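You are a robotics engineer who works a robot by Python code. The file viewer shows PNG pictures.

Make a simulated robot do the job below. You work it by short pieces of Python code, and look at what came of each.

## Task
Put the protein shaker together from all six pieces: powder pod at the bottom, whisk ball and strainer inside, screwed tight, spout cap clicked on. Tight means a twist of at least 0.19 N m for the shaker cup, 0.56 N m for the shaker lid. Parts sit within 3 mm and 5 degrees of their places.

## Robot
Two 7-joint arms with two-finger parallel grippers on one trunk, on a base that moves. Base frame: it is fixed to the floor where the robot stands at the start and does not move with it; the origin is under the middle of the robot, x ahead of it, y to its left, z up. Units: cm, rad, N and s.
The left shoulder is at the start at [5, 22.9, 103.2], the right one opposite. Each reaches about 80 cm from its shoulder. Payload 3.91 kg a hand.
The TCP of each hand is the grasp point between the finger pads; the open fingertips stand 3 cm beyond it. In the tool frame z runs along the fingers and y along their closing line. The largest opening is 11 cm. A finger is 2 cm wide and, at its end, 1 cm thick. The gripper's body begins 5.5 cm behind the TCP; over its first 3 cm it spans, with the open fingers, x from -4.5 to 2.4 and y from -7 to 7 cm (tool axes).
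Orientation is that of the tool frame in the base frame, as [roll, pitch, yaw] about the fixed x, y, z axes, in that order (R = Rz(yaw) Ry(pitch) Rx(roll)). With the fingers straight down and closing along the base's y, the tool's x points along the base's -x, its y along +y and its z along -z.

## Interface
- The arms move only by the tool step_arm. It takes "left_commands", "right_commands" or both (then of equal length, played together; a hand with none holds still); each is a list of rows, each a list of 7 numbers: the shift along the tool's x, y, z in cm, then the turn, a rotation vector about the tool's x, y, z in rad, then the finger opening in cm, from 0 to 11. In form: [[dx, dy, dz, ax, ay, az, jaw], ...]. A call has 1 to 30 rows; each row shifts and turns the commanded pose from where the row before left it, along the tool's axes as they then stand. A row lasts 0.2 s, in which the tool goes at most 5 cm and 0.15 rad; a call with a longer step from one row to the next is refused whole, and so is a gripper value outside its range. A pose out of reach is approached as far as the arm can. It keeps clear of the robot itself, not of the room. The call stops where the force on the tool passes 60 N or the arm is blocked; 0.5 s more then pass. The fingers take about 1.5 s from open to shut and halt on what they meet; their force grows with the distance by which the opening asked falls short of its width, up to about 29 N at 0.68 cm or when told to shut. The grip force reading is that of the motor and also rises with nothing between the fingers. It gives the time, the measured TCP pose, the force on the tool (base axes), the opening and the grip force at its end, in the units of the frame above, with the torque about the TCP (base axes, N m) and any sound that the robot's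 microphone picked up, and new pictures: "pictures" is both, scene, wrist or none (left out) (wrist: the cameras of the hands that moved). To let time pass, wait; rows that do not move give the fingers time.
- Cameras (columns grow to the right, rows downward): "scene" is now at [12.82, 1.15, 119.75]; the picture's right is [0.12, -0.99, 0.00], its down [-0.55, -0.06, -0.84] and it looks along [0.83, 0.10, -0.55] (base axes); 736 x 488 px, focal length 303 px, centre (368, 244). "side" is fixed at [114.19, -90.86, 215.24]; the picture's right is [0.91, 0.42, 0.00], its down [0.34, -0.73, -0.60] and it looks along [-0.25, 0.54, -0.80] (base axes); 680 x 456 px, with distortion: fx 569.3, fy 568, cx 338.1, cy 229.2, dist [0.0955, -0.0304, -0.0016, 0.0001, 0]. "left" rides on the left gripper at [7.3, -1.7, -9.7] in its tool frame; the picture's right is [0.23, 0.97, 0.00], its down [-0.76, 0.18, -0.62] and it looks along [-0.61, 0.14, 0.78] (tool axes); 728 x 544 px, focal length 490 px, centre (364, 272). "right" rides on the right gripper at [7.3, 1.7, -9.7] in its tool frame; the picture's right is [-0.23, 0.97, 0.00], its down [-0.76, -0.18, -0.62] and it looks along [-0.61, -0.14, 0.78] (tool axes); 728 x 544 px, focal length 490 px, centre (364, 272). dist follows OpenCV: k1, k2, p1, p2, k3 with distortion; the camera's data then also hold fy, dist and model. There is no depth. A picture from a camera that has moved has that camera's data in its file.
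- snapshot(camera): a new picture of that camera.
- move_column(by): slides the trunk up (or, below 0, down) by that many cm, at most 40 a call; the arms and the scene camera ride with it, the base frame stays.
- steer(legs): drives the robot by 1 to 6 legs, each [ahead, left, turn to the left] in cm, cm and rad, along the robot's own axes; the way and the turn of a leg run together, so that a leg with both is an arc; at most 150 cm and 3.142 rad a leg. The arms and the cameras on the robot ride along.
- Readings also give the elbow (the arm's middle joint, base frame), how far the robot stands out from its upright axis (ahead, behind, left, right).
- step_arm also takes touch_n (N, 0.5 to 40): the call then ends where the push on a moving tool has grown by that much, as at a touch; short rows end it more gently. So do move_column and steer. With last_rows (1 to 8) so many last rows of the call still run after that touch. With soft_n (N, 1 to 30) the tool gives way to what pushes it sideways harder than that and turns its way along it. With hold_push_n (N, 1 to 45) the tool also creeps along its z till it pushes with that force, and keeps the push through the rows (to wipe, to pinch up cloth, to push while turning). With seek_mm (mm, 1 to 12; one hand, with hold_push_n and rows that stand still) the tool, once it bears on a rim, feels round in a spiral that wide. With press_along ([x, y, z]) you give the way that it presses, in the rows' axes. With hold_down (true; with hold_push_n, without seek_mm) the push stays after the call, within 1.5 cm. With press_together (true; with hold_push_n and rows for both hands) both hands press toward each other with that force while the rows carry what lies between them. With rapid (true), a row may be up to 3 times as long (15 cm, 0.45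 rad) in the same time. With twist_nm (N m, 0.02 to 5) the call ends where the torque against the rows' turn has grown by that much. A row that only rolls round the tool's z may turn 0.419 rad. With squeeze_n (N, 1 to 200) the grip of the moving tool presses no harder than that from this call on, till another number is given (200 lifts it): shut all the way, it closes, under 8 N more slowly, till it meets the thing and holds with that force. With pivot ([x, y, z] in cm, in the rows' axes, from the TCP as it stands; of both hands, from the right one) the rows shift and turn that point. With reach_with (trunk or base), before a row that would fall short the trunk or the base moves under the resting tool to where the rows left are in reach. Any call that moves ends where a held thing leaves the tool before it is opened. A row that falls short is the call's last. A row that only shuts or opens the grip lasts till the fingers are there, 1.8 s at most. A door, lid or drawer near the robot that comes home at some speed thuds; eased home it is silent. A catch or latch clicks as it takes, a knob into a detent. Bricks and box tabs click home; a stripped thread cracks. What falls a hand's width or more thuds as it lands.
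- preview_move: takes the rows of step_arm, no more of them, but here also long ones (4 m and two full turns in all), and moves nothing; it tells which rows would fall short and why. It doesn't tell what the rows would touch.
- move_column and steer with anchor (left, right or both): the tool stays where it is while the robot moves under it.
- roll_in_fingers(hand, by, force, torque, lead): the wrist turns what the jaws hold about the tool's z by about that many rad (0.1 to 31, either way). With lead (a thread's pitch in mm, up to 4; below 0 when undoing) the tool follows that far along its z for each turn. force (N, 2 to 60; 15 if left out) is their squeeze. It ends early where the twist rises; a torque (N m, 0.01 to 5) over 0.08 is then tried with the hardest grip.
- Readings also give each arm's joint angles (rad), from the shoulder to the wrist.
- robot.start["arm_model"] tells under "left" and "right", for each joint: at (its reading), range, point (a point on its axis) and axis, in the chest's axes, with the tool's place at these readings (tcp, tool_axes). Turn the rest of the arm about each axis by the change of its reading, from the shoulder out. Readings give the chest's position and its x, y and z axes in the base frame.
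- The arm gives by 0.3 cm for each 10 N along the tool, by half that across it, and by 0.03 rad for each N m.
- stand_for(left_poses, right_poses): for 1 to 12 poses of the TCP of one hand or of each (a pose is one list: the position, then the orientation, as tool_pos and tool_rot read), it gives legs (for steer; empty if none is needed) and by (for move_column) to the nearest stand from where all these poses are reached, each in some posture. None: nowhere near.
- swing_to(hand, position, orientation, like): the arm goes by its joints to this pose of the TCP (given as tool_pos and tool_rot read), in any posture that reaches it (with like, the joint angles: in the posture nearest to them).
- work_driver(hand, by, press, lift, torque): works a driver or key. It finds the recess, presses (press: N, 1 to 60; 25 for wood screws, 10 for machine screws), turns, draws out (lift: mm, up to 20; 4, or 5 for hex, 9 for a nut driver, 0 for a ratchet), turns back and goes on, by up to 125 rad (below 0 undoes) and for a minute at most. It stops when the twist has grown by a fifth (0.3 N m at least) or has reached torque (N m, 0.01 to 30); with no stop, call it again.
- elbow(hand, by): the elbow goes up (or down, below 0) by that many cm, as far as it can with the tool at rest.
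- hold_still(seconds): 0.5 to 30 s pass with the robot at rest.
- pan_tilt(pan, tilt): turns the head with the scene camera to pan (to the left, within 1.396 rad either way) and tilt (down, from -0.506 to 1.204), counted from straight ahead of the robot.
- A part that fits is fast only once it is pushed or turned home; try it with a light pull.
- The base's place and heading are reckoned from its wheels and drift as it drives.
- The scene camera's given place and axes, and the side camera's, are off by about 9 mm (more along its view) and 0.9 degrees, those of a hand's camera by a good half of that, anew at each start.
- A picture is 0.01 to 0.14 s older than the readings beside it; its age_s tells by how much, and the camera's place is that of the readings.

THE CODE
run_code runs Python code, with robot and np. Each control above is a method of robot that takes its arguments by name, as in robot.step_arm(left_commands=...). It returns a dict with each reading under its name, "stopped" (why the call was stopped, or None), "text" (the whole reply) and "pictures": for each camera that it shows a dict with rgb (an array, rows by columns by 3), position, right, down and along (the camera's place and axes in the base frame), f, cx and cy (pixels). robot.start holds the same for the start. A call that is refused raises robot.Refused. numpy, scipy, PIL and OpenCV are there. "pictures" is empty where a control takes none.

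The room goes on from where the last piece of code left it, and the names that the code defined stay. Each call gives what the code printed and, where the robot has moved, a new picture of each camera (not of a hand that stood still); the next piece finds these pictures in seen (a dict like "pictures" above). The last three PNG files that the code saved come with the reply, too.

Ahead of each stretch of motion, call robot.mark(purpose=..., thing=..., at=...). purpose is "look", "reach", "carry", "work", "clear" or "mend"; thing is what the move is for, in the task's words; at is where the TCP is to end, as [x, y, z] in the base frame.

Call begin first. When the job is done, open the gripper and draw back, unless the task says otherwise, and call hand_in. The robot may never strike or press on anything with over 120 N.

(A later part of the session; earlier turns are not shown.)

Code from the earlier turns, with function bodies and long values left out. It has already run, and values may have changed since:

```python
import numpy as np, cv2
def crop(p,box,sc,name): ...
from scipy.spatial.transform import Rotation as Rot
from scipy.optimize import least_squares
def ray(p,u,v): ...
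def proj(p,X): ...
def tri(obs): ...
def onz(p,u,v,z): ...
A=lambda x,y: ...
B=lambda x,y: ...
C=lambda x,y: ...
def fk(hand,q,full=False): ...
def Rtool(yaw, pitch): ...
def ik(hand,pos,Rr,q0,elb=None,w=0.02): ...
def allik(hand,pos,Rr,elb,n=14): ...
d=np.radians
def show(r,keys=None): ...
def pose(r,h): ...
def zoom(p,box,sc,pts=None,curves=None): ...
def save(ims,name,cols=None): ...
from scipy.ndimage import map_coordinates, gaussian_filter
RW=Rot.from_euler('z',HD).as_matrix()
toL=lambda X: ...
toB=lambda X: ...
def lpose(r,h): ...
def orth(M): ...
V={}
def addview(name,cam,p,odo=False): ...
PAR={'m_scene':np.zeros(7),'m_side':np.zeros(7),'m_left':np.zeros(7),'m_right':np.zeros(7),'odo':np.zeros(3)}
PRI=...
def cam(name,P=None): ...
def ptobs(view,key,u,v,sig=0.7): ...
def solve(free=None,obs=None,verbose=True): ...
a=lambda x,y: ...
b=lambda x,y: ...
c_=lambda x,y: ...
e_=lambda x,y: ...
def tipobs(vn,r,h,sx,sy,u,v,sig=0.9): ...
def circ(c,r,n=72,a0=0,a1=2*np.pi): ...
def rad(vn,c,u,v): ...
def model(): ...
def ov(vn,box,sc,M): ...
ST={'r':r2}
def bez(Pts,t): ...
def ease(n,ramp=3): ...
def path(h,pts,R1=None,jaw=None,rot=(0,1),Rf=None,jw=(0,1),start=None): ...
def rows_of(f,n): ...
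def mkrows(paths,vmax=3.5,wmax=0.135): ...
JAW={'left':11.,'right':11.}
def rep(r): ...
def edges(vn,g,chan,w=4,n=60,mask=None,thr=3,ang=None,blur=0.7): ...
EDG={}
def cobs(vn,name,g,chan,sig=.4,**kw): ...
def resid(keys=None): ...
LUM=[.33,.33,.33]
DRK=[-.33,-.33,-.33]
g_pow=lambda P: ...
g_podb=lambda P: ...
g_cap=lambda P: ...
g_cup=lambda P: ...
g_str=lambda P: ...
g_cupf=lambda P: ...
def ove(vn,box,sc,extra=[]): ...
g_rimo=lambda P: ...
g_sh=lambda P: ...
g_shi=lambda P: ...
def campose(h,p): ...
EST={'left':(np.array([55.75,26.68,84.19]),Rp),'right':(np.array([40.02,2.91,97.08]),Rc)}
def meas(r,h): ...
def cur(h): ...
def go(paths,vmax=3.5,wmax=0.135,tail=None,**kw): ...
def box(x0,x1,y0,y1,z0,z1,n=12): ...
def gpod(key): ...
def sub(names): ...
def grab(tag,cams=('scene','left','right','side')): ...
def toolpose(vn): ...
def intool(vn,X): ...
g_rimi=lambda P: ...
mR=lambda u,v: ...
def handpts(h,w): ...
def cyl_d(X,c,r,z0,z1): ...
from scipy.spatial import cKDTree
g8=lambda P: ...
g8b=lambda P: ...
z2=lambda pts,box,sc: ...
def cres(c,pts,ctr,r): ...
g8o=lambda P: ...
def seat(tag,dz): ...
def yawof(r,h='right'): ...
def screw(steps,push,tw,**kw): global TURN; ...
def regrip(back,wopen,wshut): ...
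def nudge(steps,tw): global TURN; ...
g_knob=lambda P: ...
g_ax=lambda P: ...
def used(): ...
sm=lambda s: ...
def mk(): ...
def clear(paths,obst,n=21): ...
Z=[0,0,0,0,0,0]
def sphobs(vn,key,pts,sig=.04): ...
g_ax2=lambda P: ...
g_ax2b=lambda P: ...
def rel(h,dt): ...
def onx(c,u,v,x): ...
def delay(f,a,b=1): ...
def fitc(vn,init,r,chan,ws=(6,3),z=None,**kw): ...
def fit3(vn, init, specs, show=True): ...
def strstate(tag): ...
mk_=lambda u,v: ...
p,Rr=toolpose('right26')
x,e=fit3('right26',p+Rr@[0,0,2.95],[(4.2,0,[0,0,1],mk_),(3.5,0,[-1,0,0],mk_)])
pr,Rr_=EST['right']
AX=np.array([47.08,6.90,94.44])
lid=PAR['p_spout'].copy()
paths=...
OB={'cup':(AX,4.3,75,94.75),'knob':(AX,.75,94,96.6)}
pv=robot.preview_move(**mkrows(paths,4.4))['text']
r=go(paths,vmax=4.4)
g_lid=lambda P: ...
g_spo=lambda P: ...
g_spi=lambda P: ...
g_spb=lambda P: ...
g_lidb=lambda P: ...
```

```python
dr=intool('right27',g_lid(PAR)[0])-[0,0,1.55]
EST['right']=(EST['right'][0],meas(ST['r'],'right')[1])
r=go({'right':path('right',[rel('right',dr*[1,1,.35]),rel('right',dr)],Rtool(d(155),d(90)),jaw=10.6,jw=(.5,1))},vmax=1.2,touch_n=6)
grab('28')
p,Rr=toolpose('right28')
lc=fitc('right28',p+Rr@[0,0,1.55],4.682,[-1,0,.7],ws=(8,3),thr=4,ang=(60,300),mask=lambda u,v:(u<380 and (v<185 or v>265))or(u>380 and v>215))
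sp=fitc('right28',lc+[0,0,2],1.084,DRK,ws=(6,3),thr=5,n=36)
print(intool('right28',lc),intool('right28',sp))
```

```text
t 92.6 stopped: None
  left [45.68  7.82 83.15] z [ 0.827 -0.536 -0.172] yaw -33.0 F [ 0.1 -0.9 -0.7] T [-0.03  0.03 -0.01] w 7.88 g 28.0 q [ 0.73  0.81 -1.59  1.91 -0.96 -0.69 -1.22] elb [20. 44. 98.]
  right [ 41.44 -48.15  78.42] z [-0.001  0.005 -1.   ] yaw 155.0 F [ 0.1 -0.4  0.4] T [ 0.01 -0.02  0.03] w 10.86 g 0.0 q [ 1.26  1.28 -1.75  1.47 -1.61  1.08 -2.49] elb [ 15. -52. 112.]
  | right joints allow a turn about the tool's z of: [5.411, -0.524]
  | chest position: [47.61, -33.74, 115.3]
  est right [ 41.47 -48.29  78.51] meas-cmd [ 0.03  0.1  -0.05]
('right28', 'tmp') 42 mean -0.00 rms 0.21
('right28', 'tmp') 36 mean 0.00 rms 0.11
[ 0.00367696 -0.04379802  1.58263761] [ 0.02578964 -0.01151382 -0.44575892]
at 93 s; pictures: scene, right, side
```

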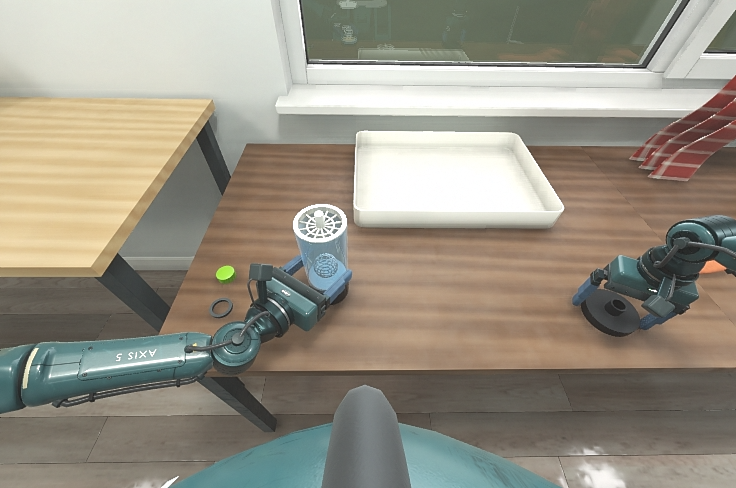

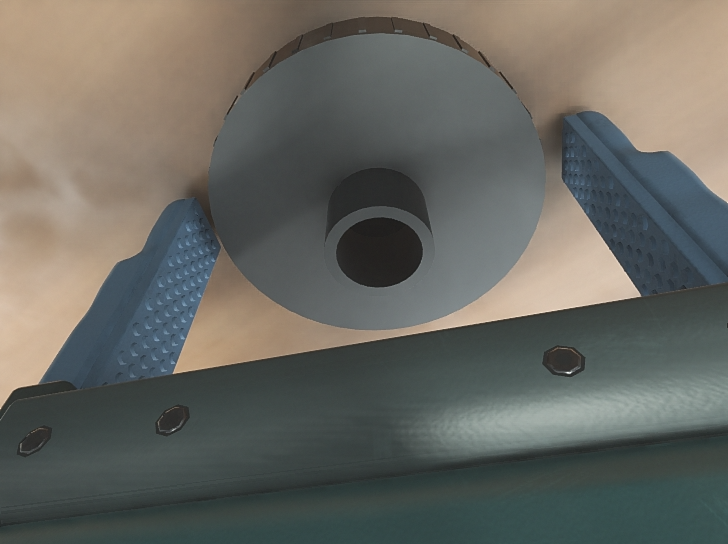

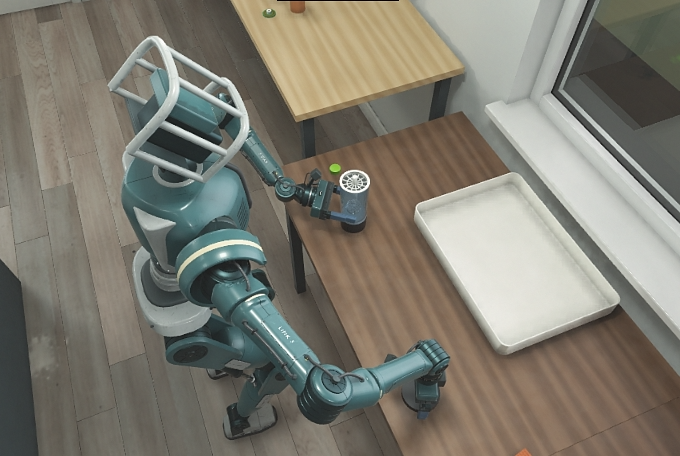

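```python
r=rep(robot.step_arm(right_commands=[Z+[8.2]]));JAW['right']=8.2
assert 9.0<r['right_gripper_width']<9.5
pr,Rr_=EST['right'];AX=np.array([47.07,6.90,94.44])
paths={'right':path('right',[pr+[0,0,12],[42,-38,101],[46,-5,104.5],[*AX[:2],104],[*AX[:2],102],[*AX[:2],98.9]],Rtool(d(229),d(90)),rot=(.12,.8))}
print([float(round(cyl_d(np.vstack([circ(paths['right'](t)[0]-[0,0,3.35],q) for q in(4.7,4.3)]),AX,.75,75,96.6),1)) for t in np.linspace(0,1,21)])
pv=robot.preview_move(**mkrows(paths,4.4))['text'];print(pv);assert 'every row' in pv
robot.mark(purpose='carry',thing='shaker lid onto the shaker cup',at=toB([*AX[:2],97.2]).tolist())
r=go(paths,vmax=4.4)
grab('29')
```

```text
t 93.4 stopped: None
  left [45.68  7.82 83.15] z [ 0.827 -0.536 -0.172] yaw -33.0 F [ 0.3  0.4 -0.1] T [ 0.01  0.02 -0.02] w 7.88 g 27.3 q [ 0.73  0.81 -1.59  1.91 -0.96 -0.69 -1.22] elb [20. 44. 98.]
  right [ 41.44 -48.15  78.42] z [-0.001  0.005 -1.   ] yaw 155.0 F [ 0.1 -0.4  1.1] T [-0.03 -0.03  0.03] w 9.28 g 29.3 q [ 1.26  1.28 -1.75  1.47 -1.61  1.08 -2.49] elb [ 15. -52. 112.]
  | left_mean force: [-0.02, -0.12, 0.31]
  | right_mean force: [-0.02, -0.1, 0.11]
  | right joints allow a turn about the tool's z of: [5.411, -0.524]
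  | chest position: [47.61, -33.75, 115.3]
[50.0, 49.6, 48.3, 46.1, 43.0, 39.1, 34.7, 29.9, 24.8, 19.8, 15.0, 10.6, 6.9, 4.0, 2.6, 2.3, 2.6, 3.1, 3.4, 3.5, 3.5]
every row is in reach
t 99.2 stopped: None
  left [45.69  7.82 83.15] z [ 0.827 -0.536 -0.172] yaw -33.0 F [ 1.1 -0.1 -0.1] T [-0.02 -0.03  0.02] w 7.88 g 27.7 q [ 0.73  0.81 -1.59  1.92 -0.96 -0.69 -1.23] elb [20. 44. 98.]
  right [46.96  6.97 98.85] z [ 0.     0.003 -1.   ] yaw -130.8 F [-0.5 -0.5 -0.5] T [ 0.03 -0.02 -0.03] w 9.28 g 28.9 q [ 1.63  0.   -1.56  1.26 -1.52  1.6  -2.74] elb [ 36. -21. 117.]
  | right joints allow a turn about the tool's z of: [5.76, -0.175]
  | chest position: [47.62, -33.67, 115.14]
  est right [47.02  6.95 98.95] meas-cmd [-0.09  0.09  0.1 ]
at 99 s; pictures: scene, right, side
```

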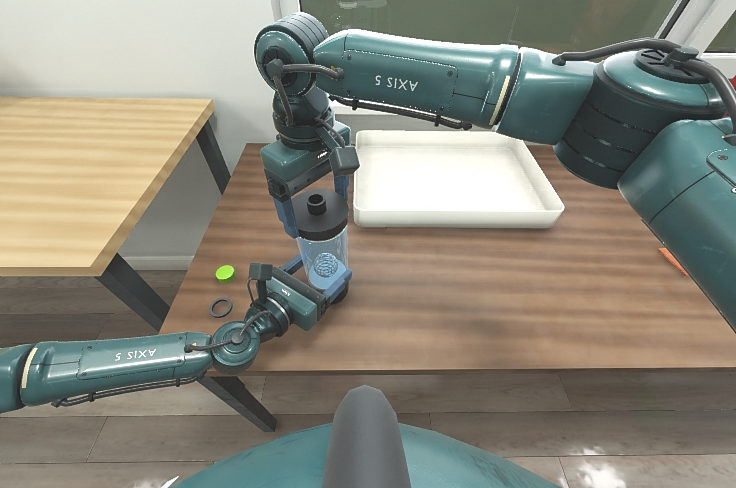

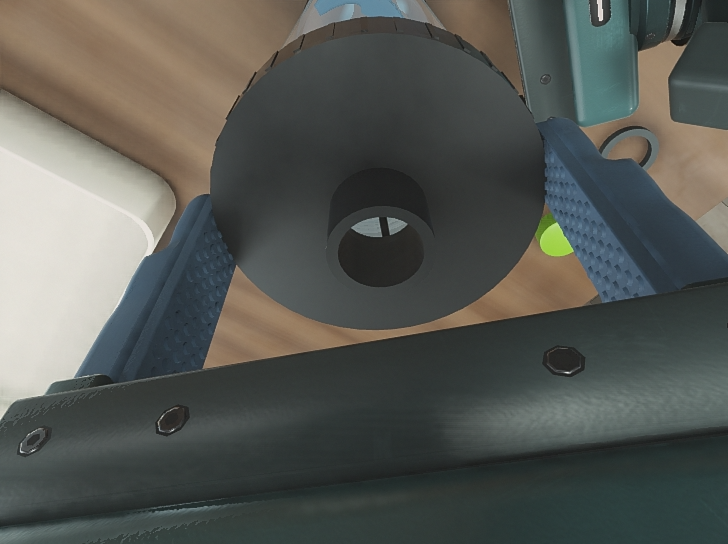

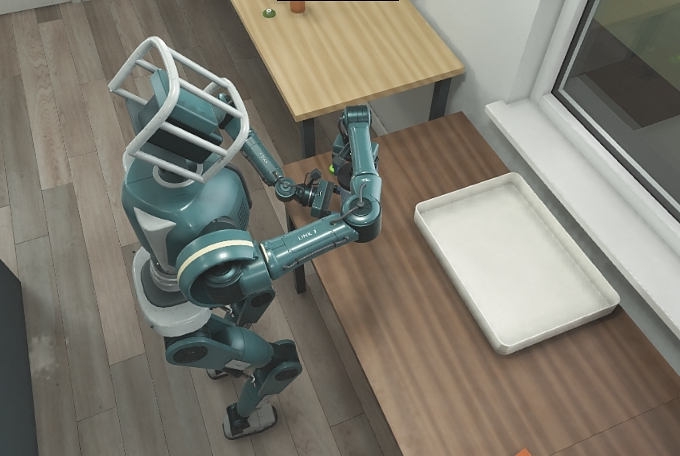

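```python
p,Rr=toolpose('right29');print(p,Rr[:,2])
lc=fitc('right29',p+Rr@[0,0,1.58],4.682,[-1,0,.7],ws=(3,),thr=4,ang=(60,300),mask=lambda u,v:(u<380 and (v<185 or v>275))or(u>380 and v>265))
print('lid in tool',intool('right29',lc))
# the cup's side edges in the right camera
I=gaussian_filter(V['right29']['rgb'].astype(float)@[-1,0,1],.7);E=[]
for v in range(2,26,3):
    for lo,hi,sg in((int(306-.62*v)-8,int(306-.62*v)+8,1),(int(427+.7*v)-8,int(427+.7*v)+8,-1)):
        g=sg*np.gradient(I[v,lo:hi]);k=g[1:-1].argmax()+1;E.append((lo+k+.5*(g[k-1]-g[k+1])/(g[k-1]-2*g[k]+g[k+1]),v))
c29=cam('right29')
def cone(x,c,pts):
    out=[]
    for u,v in pts:
        zs=np.linspace(80.4,94.4,141);o,dd=ray(c,u,v);X=o+np.outer((zs-o[2])/dd[2],dd)
        out.append((np.linalg.norm(X[:,:2]-x[:2],axis=1)-np.interp(zs,[80.4,94.4],[3.9,4.286])).min())
    return np.array(out)
s=least_squares(lambda x:cone(x,c29,E),AX[:2],loss='cauchy',f_scale=.02);print('cup',s.x,s.fun.round(2),'in tool',intool('right29',np.r_[s.x,94.4]))
lt=fitc('scene29',[47,6.95,97.35],4.682,[-1,0,0],ws=(2,1.5),z=97.35,thr=3,ang=(140,220),n=20)
lb=fitc('scene29',[47,6.95,95.6],4.682,DRK,ws=(2,1.5),z=95.6,thr=8,ang=(-85,85),n=40,mask=lambda u,v:u>300)
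si=fitc('scene29',[47,6.95,99.37],1.084,DRK,ws=(2,1.5),z=99.37,thr=3,n=24)
fl=fitc('scene29',[47,6.9,94.72],4.25,[0,0,1],ws=(1.5,),z=94.65,thr=3,ang=(-50,50),n=24,mask=lambda u,v:u>300)
f26=fitc('scene26',[47,6.9,94.72],4.26,[0,0,1],ws=(1.5,),z=94.68,thr=8,mask=lambda u,v:v>222 or u<299 or u>341)
print('lid top',lt,'bottom',lb,'spout',si,'flange',fl,f26)
for t in('26','29'):print(t,fitc('scene'+t,[47,6.95,75.17],3.88,[-1,0,0],ws=(2,),z=75.17,ang=(0,80),n=20,thr=2),fitc('scene'+t,PAR['p_cap'],1.788,[0,1,0],ws=(2,),z=76.55,thr=6))
save([zoom(V['scene29'],(280,180,360,260),9),zoom(V['right29'],(325,195,435,295),7)],'a.png')
```

```text
[46.99621733  6.99054702 99.1003041 ] [ 0.00106723  0.00311382 -0.99999458]
('right29', 'tmp') 35 mean -0.00 rms 0.22
lid in tool [-0.02753669 -0.01802366  1.60185918]
cup [47.06103605  6.8590317 ] [ 0.04 -0.    0.03 -0.    0.01 -0.01 -0.   -0.   -0.01  0.   -0.01  0.
 -0.01  0.01  0.    0.01] in tool [ 0.0713415  -0.14087855  4.6999383 ]
('scene29', 'tmp') 19 mean 0.00 rms 0.20
('scene29', 'tmp') 29 mean 0.08 rms 0.50
('scene29', 'tmp') 24 mean 0.19 rms 0.20
no edges scene29 tmp
Traceback (most recent call last):
  File "code64", line 21, in <module>
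    fl=fitc('scene29',[47,6.9,94.72],4.25,[0,0,1],ws=(1.5,),z=94.65,thr=3,ang=(-50,50),n=24,mask=lambda u,v:u>300)
  File "code51", line 5, in fitc
    cobs(vn,'tmp',g,chan,w=w,**kw);o={1:OBS[vn,'tmp']}
                                        ~~~^^^^^^^^^^
KeyError: ('scene29', 'tmp')
at 99 s; pictures: none, as the robot has not moved
```

```python
f26=fitc('scene26',[47,6.9,94.72],4.26,[0,0,1],ws=(1.5,),z=94.68,thr=8,mask=lambda u,v:v>222 or u<299 or u>341)
print('lid top',lt,'bottom',lb,'spout',si,'flange',f26)
for t in('26','29'):print(t,fitc('scene'+t,PAR['p_cap'],1.788,[0,1,0],ws=(2,),z=76.55,thr=6))
save([ove('scene29',(280,180,360,260),9),zoom(V['right29'],(325,195,435,295),7)],'a.png')
```

```text
('scene26', 'tmp') 42 mean 0.02 rms 0.18
lid top [46.9563111   6.90173595 97.34999855] bottom [46.72912002  7.11756464 95.59991981] spout [46.8550904   7.03543479 99.36995111] flange [46.89421353  6.89120259 94.67997972]
('scene26', 'tmp') 60 mean -0.05 rms 0.10
26 [49.88540253 28.84715844 76.55000839]
('scene29', 'tmp') 60 mean -0.03 rms 0.11
29 [49.89542126 28.85860354 76.55000501]
at 99 s; pictures: a.png
```

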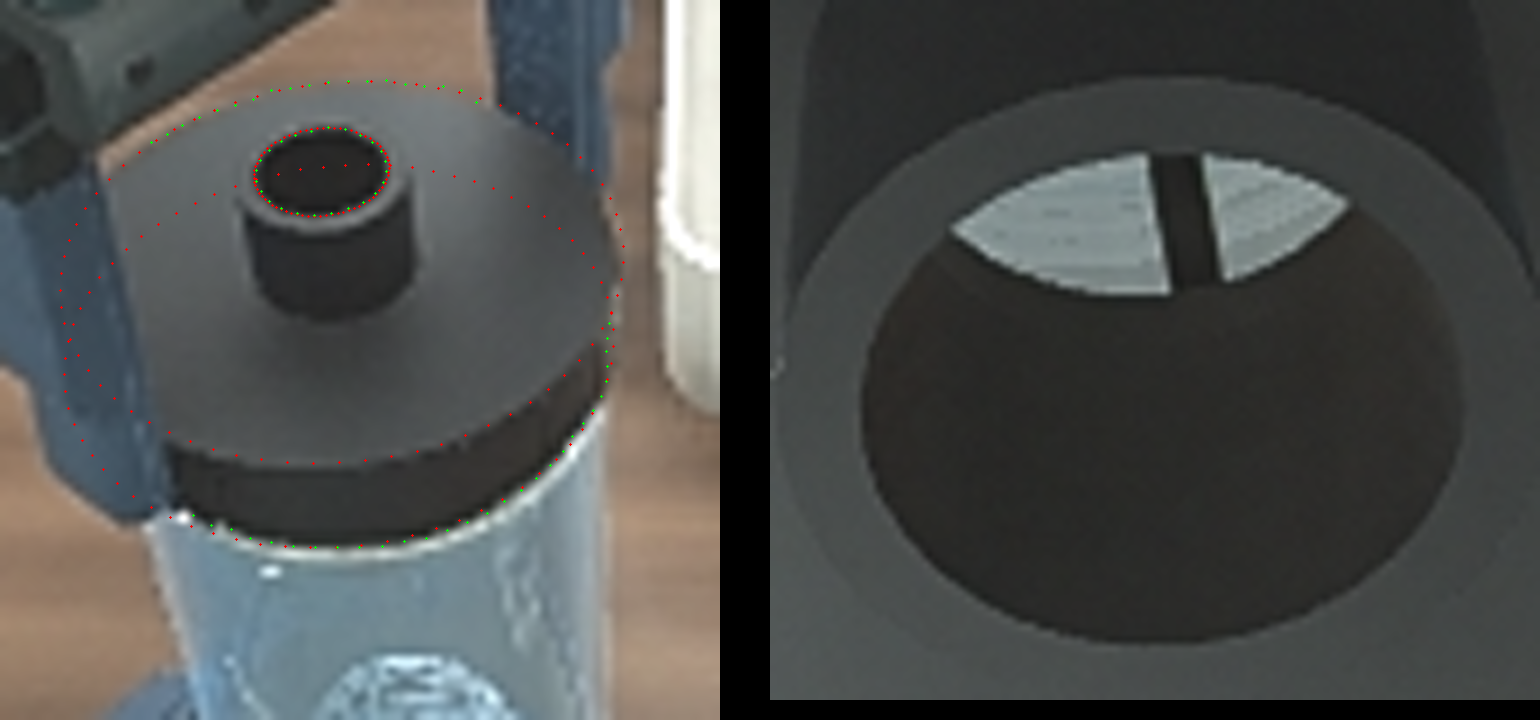

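```python
pr,Rr_=EST['right'];J=JAW['right']
o=np.array([.05,-.14,0])
rows=[[*(Rr_.T@(o*.7+[0,0,-.15])),0,0,0,J],[*(Rr_.T@(o*.3+[0,0,-.25])),0,0,0,J]]+[[*(Rr_.T@[0,0,-s]),0,0,0,J] for s in(.25,.2,.18,.18,.18,.18,.16,.15,.15,.15,.15,.15,.15)]
r=rep(robot.step_arm(right_commands=rows,touch_n=3.5,pictures='wrist'))
def lidstate(tag):
    grab(tag);vn='right'+tag;p,Rr=toolpose(vn)
    x,e=fit3(vn,p+Rr@[0,0,1.6],[(4.682,0,[-1,0,.7],lambda u,v:v>110 and((u<380 and (v<185 or v>275))or(u>380 and v>265))),(1.084,2.0,DRK,lambda u,v:v>235)])
    print('lid in tool',intool(vn,x[:3]).round(2),'normal',x[3:5].round(3),'tool',meas(ST['r'],'right')[0].round(2))
    save([zoom(V['scene'+tag],(280,180,360,260),9),zoom(V['side'+tag],(320,155,390,225),10)],'a.png')
try: lidstate('30')
except Exception as ex: print(ex);save([zoom(V['scene30'],(280,180,360,260),9),zoom(V['side30'],(320,155,390,225),10)],'a.png')
```

```text
t 102.0 stopped: stopped in row 11 (right hand): the force on the tool changed by as much as was asked; the commanded pose now lies on the row's line, as far along as the tool got
  left [45.67  7.81 83.15] z [ 0.826 -0.537 -0.169] yaw -33.1 F [ 0.4 -0.6  0.4] T [ 0.01 -0.07 -0.01] w 7.88 g 28.2 q [ 0.73  0.81 -1.59  1.92 -0.96 -0.69 -1.23] elb [20. 44. 98.]
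  right [47.07  6.74 97.22] z [-0.001  0.004 -1.   ] yaw -130.8 F [1.4 0.2 0.5] T [-0.03  0.03 -0.04] w 9.28 g 28.6 q [ 1.6   0.01 -1.58  1.27 -1.54  1.57 -2.74] elb [ 36. -21. 116.]
  | right joints allow a turn about the tool's z of: [5.76, -0.175]
  | chest position: [47.62, -33.67, 115.14]
  | stopped in row 11 (right hand): the force on the tool changed by as much as was asked; the commanded pose now lies on the row's line, as far along as the tool got
lid in tool [-0.    0.01  1.59] normal [-0.006  0.005] tool [47.02  6.77 97.29]
at 102 s; pictures: scene, right, side, a.png
```

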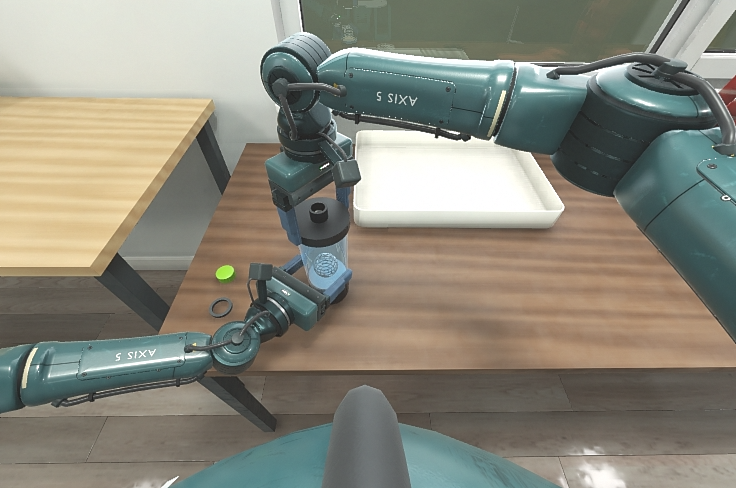

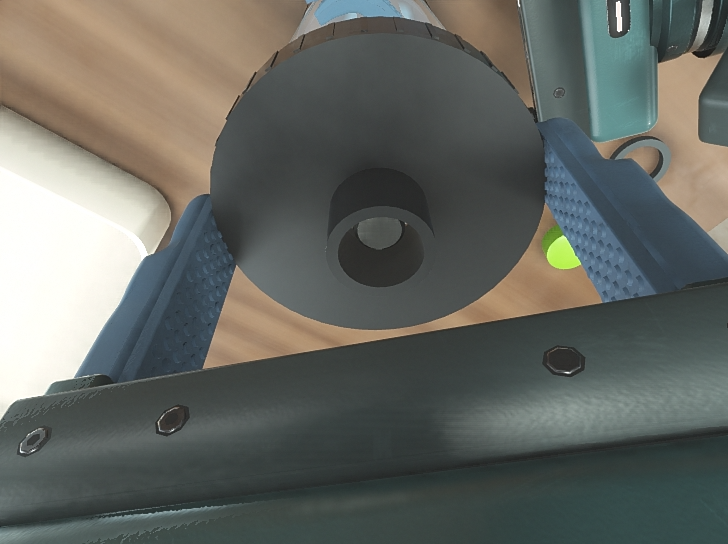

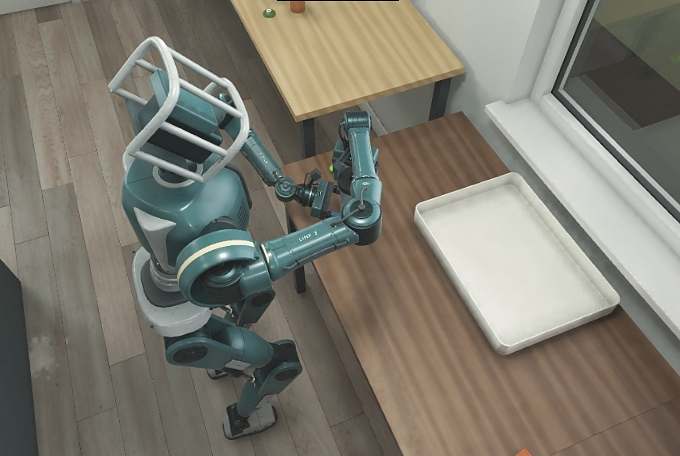

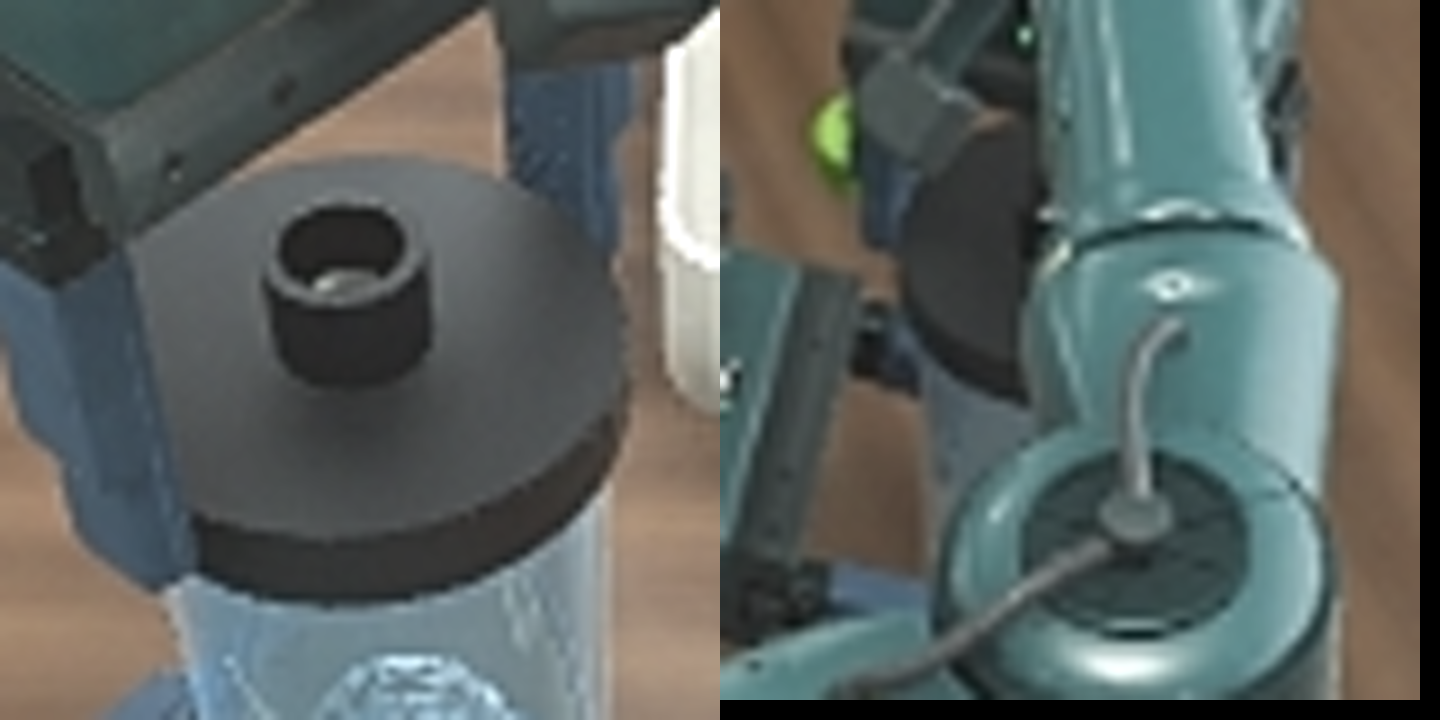

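```python
for h in EST: EST[h]=meas(ST['r'],h)
a_,Ra=EST['left'];b_,Rb=EST['right'];T_=cKDTree(a_+handpts('left',8)@Ra.T)
cl=[T_.query(b_-[0,0,.6]+handpts('right',10.4)@(Rb@Rot.from_euler('z',a).as_matrix()).T)[0].min() for a in np.arange(0,5.8,.2)];print(np.round(cl,1))
assert min(cl)>1
robot.mark(purpose='work',thing='screw the shaker lid tight',at=toB(b_-[0,0,.45]).tolist())
TURN=0
r=screw([.05,.1]+[.15]*22+[.13,.11,.1,.09,.08,.08],5,.2)
lidstate('31')
```

```text
[1.8 2.  2.4 3.1 4.  5.2 6.3 7.4 8.  6.9 5.9 4.8 3.6 2.5 1.8 1.9 1.8 2.1
 2.6 3.3 4.4 5.6 6.6 7.7 7.7 6.6 5.6 4.5 3.3]
t 108.5 stopped: None
  left [45.62  7.75 83.2 ] z [ 0.825 -0.538 -0.172] yaw -33.2 F [-1.8 -1.3 -0.9] T [ 0.05 -0.04 -0.08] w 7.88 g 27.9 q [ 0.73  0.81 -1.59  1.91 -0.96 -0.68 -1.23] elb [20. 44. 98.]
  right [47.1   6.85 96.94] z [ 0.002 -0.003 -1.   ] yaw -2.1 F [2.1 1.  3.1] T [-0.06 -0.17  0.07] w 9.28 g 28.5 q [ 1.63  0.   -1.63  1.26 -1.5   1.54  1.3 ] elb [ 36. -21. 117.]
  | right joints allow a turn about the tool's z of: [1.745, -4.189]
  | chest position: [47.6, -33.68, 115.14]
TURN 4.036
lid in tool [-0.01  0.01  1.59] normal [-0.002 -0.006] tool [47.05  6.84 97.08]
at 108 s; pictures: scene, right, side, a.png
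```

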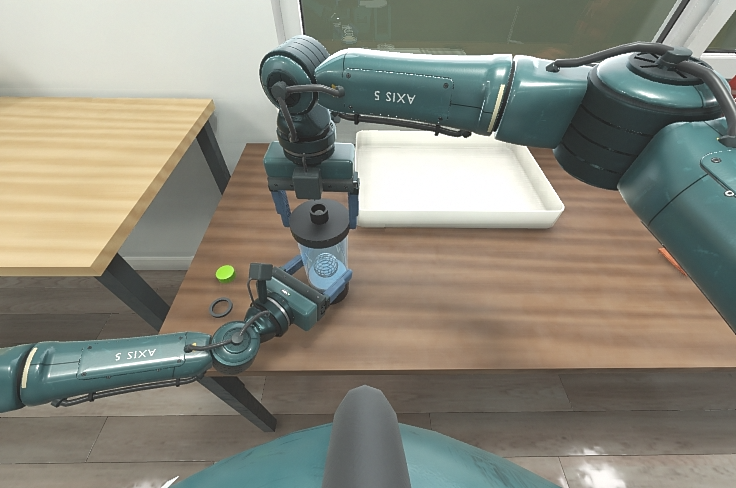

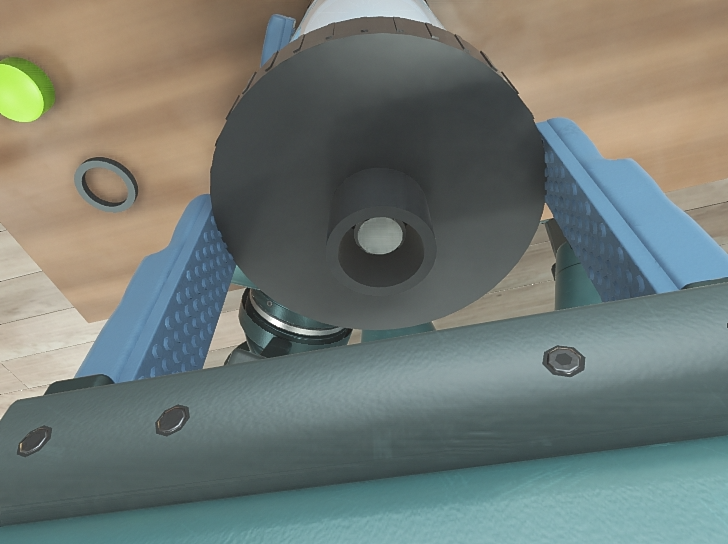

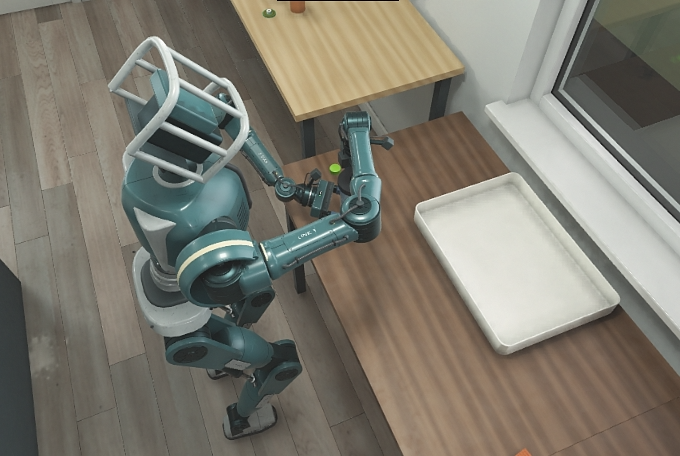

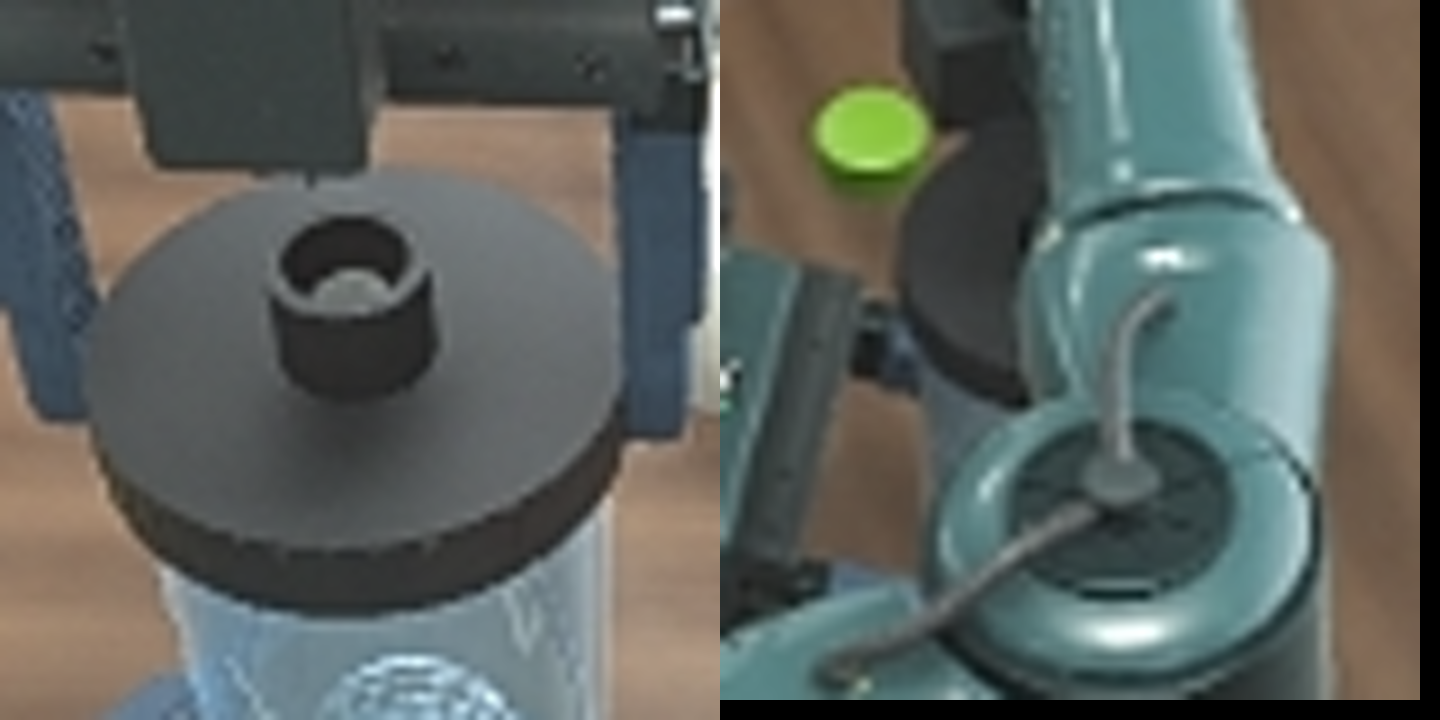

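```python
r=screw([.05]+[.1]*15+[.06],5,.4)
if not r['stopped']:
    print('twist at the end',(RW.T@r['right_wrist_torque'])[2])
lidstate('32')
```

```text
t 112.4 stopped: None
  left [45.62  7.77 83.2 ] z [ 0.826 -0.537 -0.17 ] yaw -33.1 F [-1.5 -0.3 -0.4] T [-0.05 -0.05 -0.1 ] w 7.88 g 27.8 q [ 0.73  0.81 -1.59  1.92 -0.96 -0.68 -1.23] elb [20. 44. 98.]
  right [47.01  6.86 96.9 ] z [-0.004 -0.001 -1.   ] yaw -94.5 F [-0.6  0.2  5.2] T [-0.05  0.01  0.04] w 9.28 g 28.7 q [ 1.65  0.   -1.66  1.26 -1.46  1.51  2.9 ] elb [ 36. -21. 118.]
  | right joints allow a turn about the tool's z of: [0.0, -5.76]
  | chest position: [47.61, -33.68, 115.14]
TURN 5.649
twist at the end 0.04
lid in tool [-0.    0.01  1.59] normal [-0.002  0.001] tool [47.    6.84 96.97]
at 112 s; pictures: scene, right, side, a.png
```

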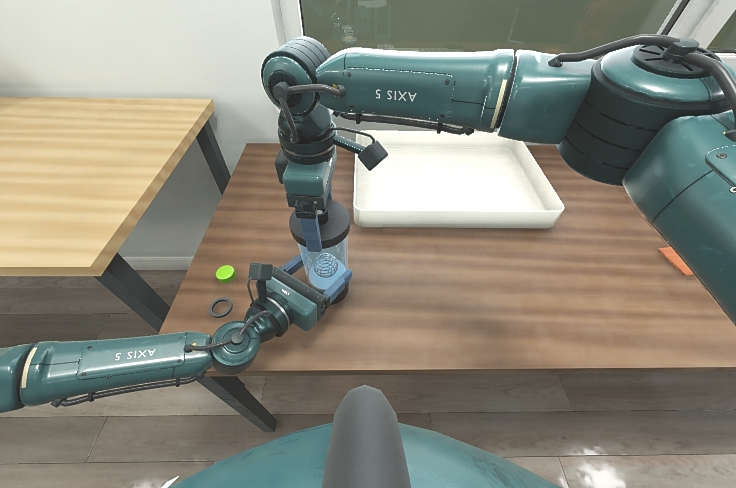

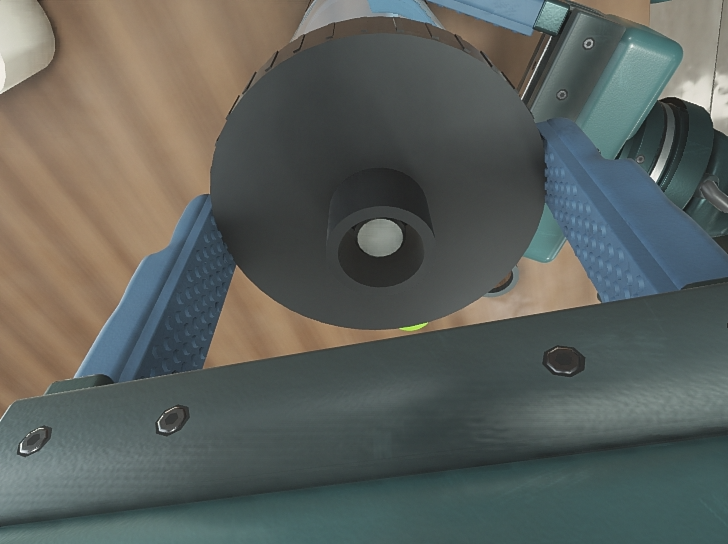

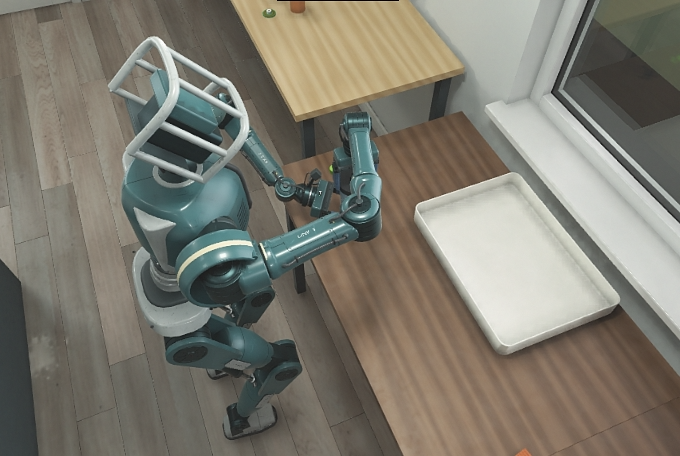

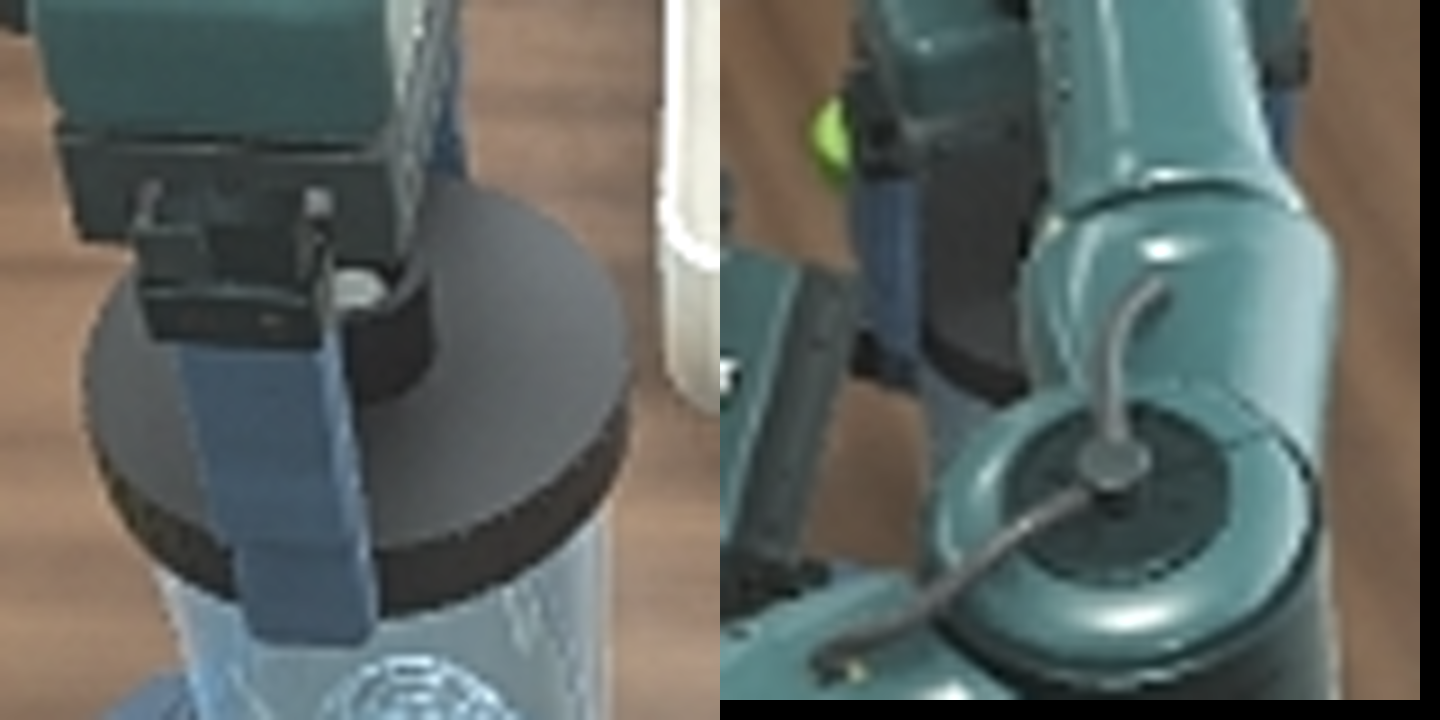

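```python
back=3.7;n=int(np.ceil(back/.36))+2;st=np.diff(ease(n,2.5))*back
rows=[[0,0,-.15,0,0,0,8.2],Z+[10.3]]+[[0,0,0,0,0,-float(a),10.3] for a in st]+[Z+[10.3],Z+[8.2]]
r=rep(robot.step_arm(right_commands=rows))
assert 9.1<r['right_gripper_width']<9.45
r=screw([.04]+[.075]*29,5,.45)
lidstate('33')
```

```text
t 116.4 stopped: None
  left [45.62  7.76 83.21] z [ 0.826 -0.537 -0.173] yaw -33.1 F [-0.9 -0.2 -0.7] T [ 0.03 -0.06 -0.04] w 7.88 g 28.0 q [ 0.73  0.81 -1.59  1.92 -0.96 -0.69 -1.23] elb [20. 44. 98.]
  right [47.02  6.87 96.88] z [-0.     0.002 -1.   ] yaw 117.6 F [ 1.4 -0.3  0. ] T [ 0.03 -0.02  0.05] w 9.28 g 28.8 q [ 1.6   0.01 -1.6   1.27 -1.53  1.56 -0.79] elb [ 36. -21. 116.]
  | left_mean force: [0.06, -0.22, 0.2]
  | right_mean force: [0.01, 0.33, 0.33]
  | right joints allow a turn about the tool's z of: [3.84, -2.094]
  | chest position: [47.62, -33.67, 115.14]
t 122.8 stopped: None
  left [45.63  7.77 83.21] z [ 0.824 -0.539 -0.173] yaw -33.3 F [-1.1 -0.2 -0.3] T [-0.01  0.02 -0.05] w 7.88 g 27.4 q [ 0.74  0.81 -1.6   1.92 -0.96 -0.68 -1.23] elb [21. 44. 98.]
  right [47.12  6.87 96.76] z [ 0.002  0.003 -1.   ] yaw -9.1 F [0.4 0.4 4.5] T [-0.12 -0.22  0.11] w 9.27 g 28.8 q [ 1.62  0.01 -1.62  1.27 -1.51  1.54  1.42] elb [ 36. -21. 117.]
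  | right joints allow a turn about the tool's z of: [1.571, -4.363]
  | chest position: [47.62, -33.68, 115.14]
TURN 7.861
lid in tool [0.11 0.01 1.55] normal [-0.002 -0.002] tool [47.04  6.88 96.77]
at 123 s; pictures: scene, right, side, a.png
```

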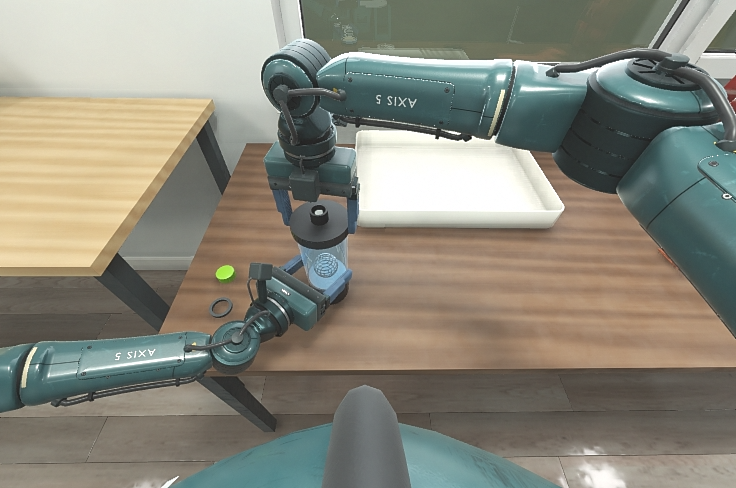

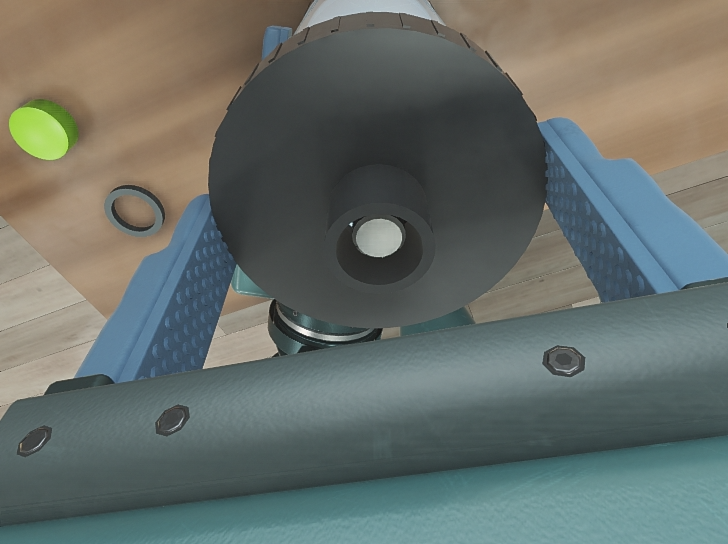

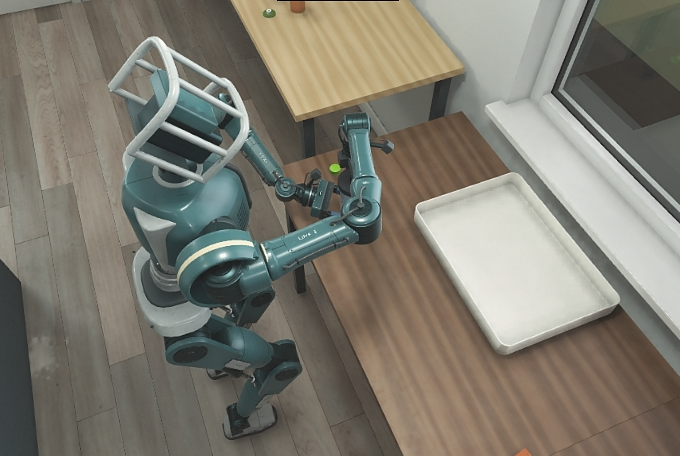

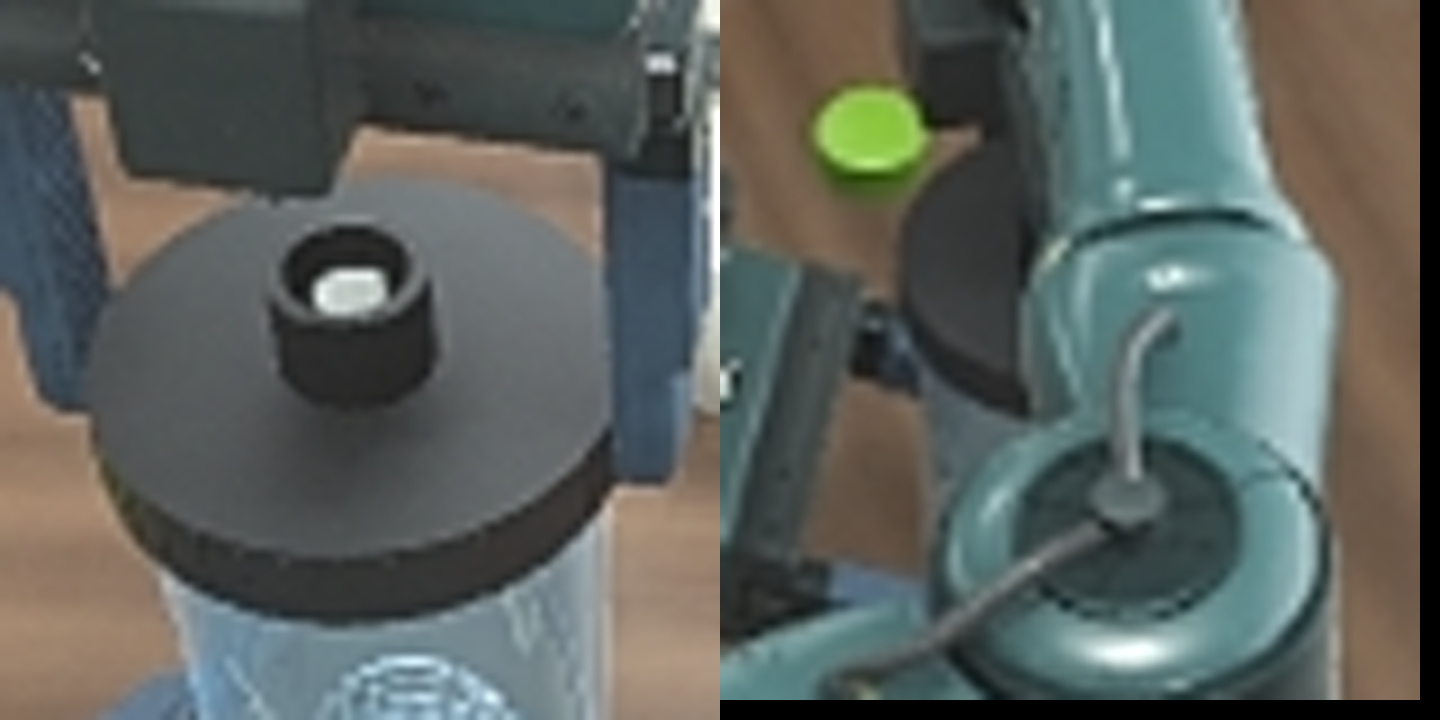

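```python
r=screw([.04]+[.065]*22,5,.42)
lidstate('34')
```

```text
t 127.9 stopped: None
  left [45.6   7.75 83.22] z [ 0.824 -0.541 -0.169] yaw -33.4 F [-0.8 -1.   0.5] T [ 0.07 -0.1  -0.22] w 7.88 g 28.5 q [ 0.73  0.81 -1.6   1.91 -0.97 -0.68 -1.23] elb [20. 44. 98.]
  right [46.93  6.84 96.6 ] z [ 0.008  0.004 -1.   ] yaw -92.9 F [1.8 1.2 3.7] T [ 0.03 -0.07  0.19] w 9.27 g 28.8 q [ 1.63  0.01 -1.64  1.28 -1.5   1.52  2.89] elb [ 36. -21. 117.]
  | right joints allow a turn about the tool's z of: [0.175, -5.76]
  | chest position: [47.61, -33.67, 115.14]
TURN 9.324
lid in tool [0.11 0.01 1.56] normal [-0.007  0.001] tool [46.93  6.88 96.69]
at 128 s; pictures: scene, right, side, a.png
```

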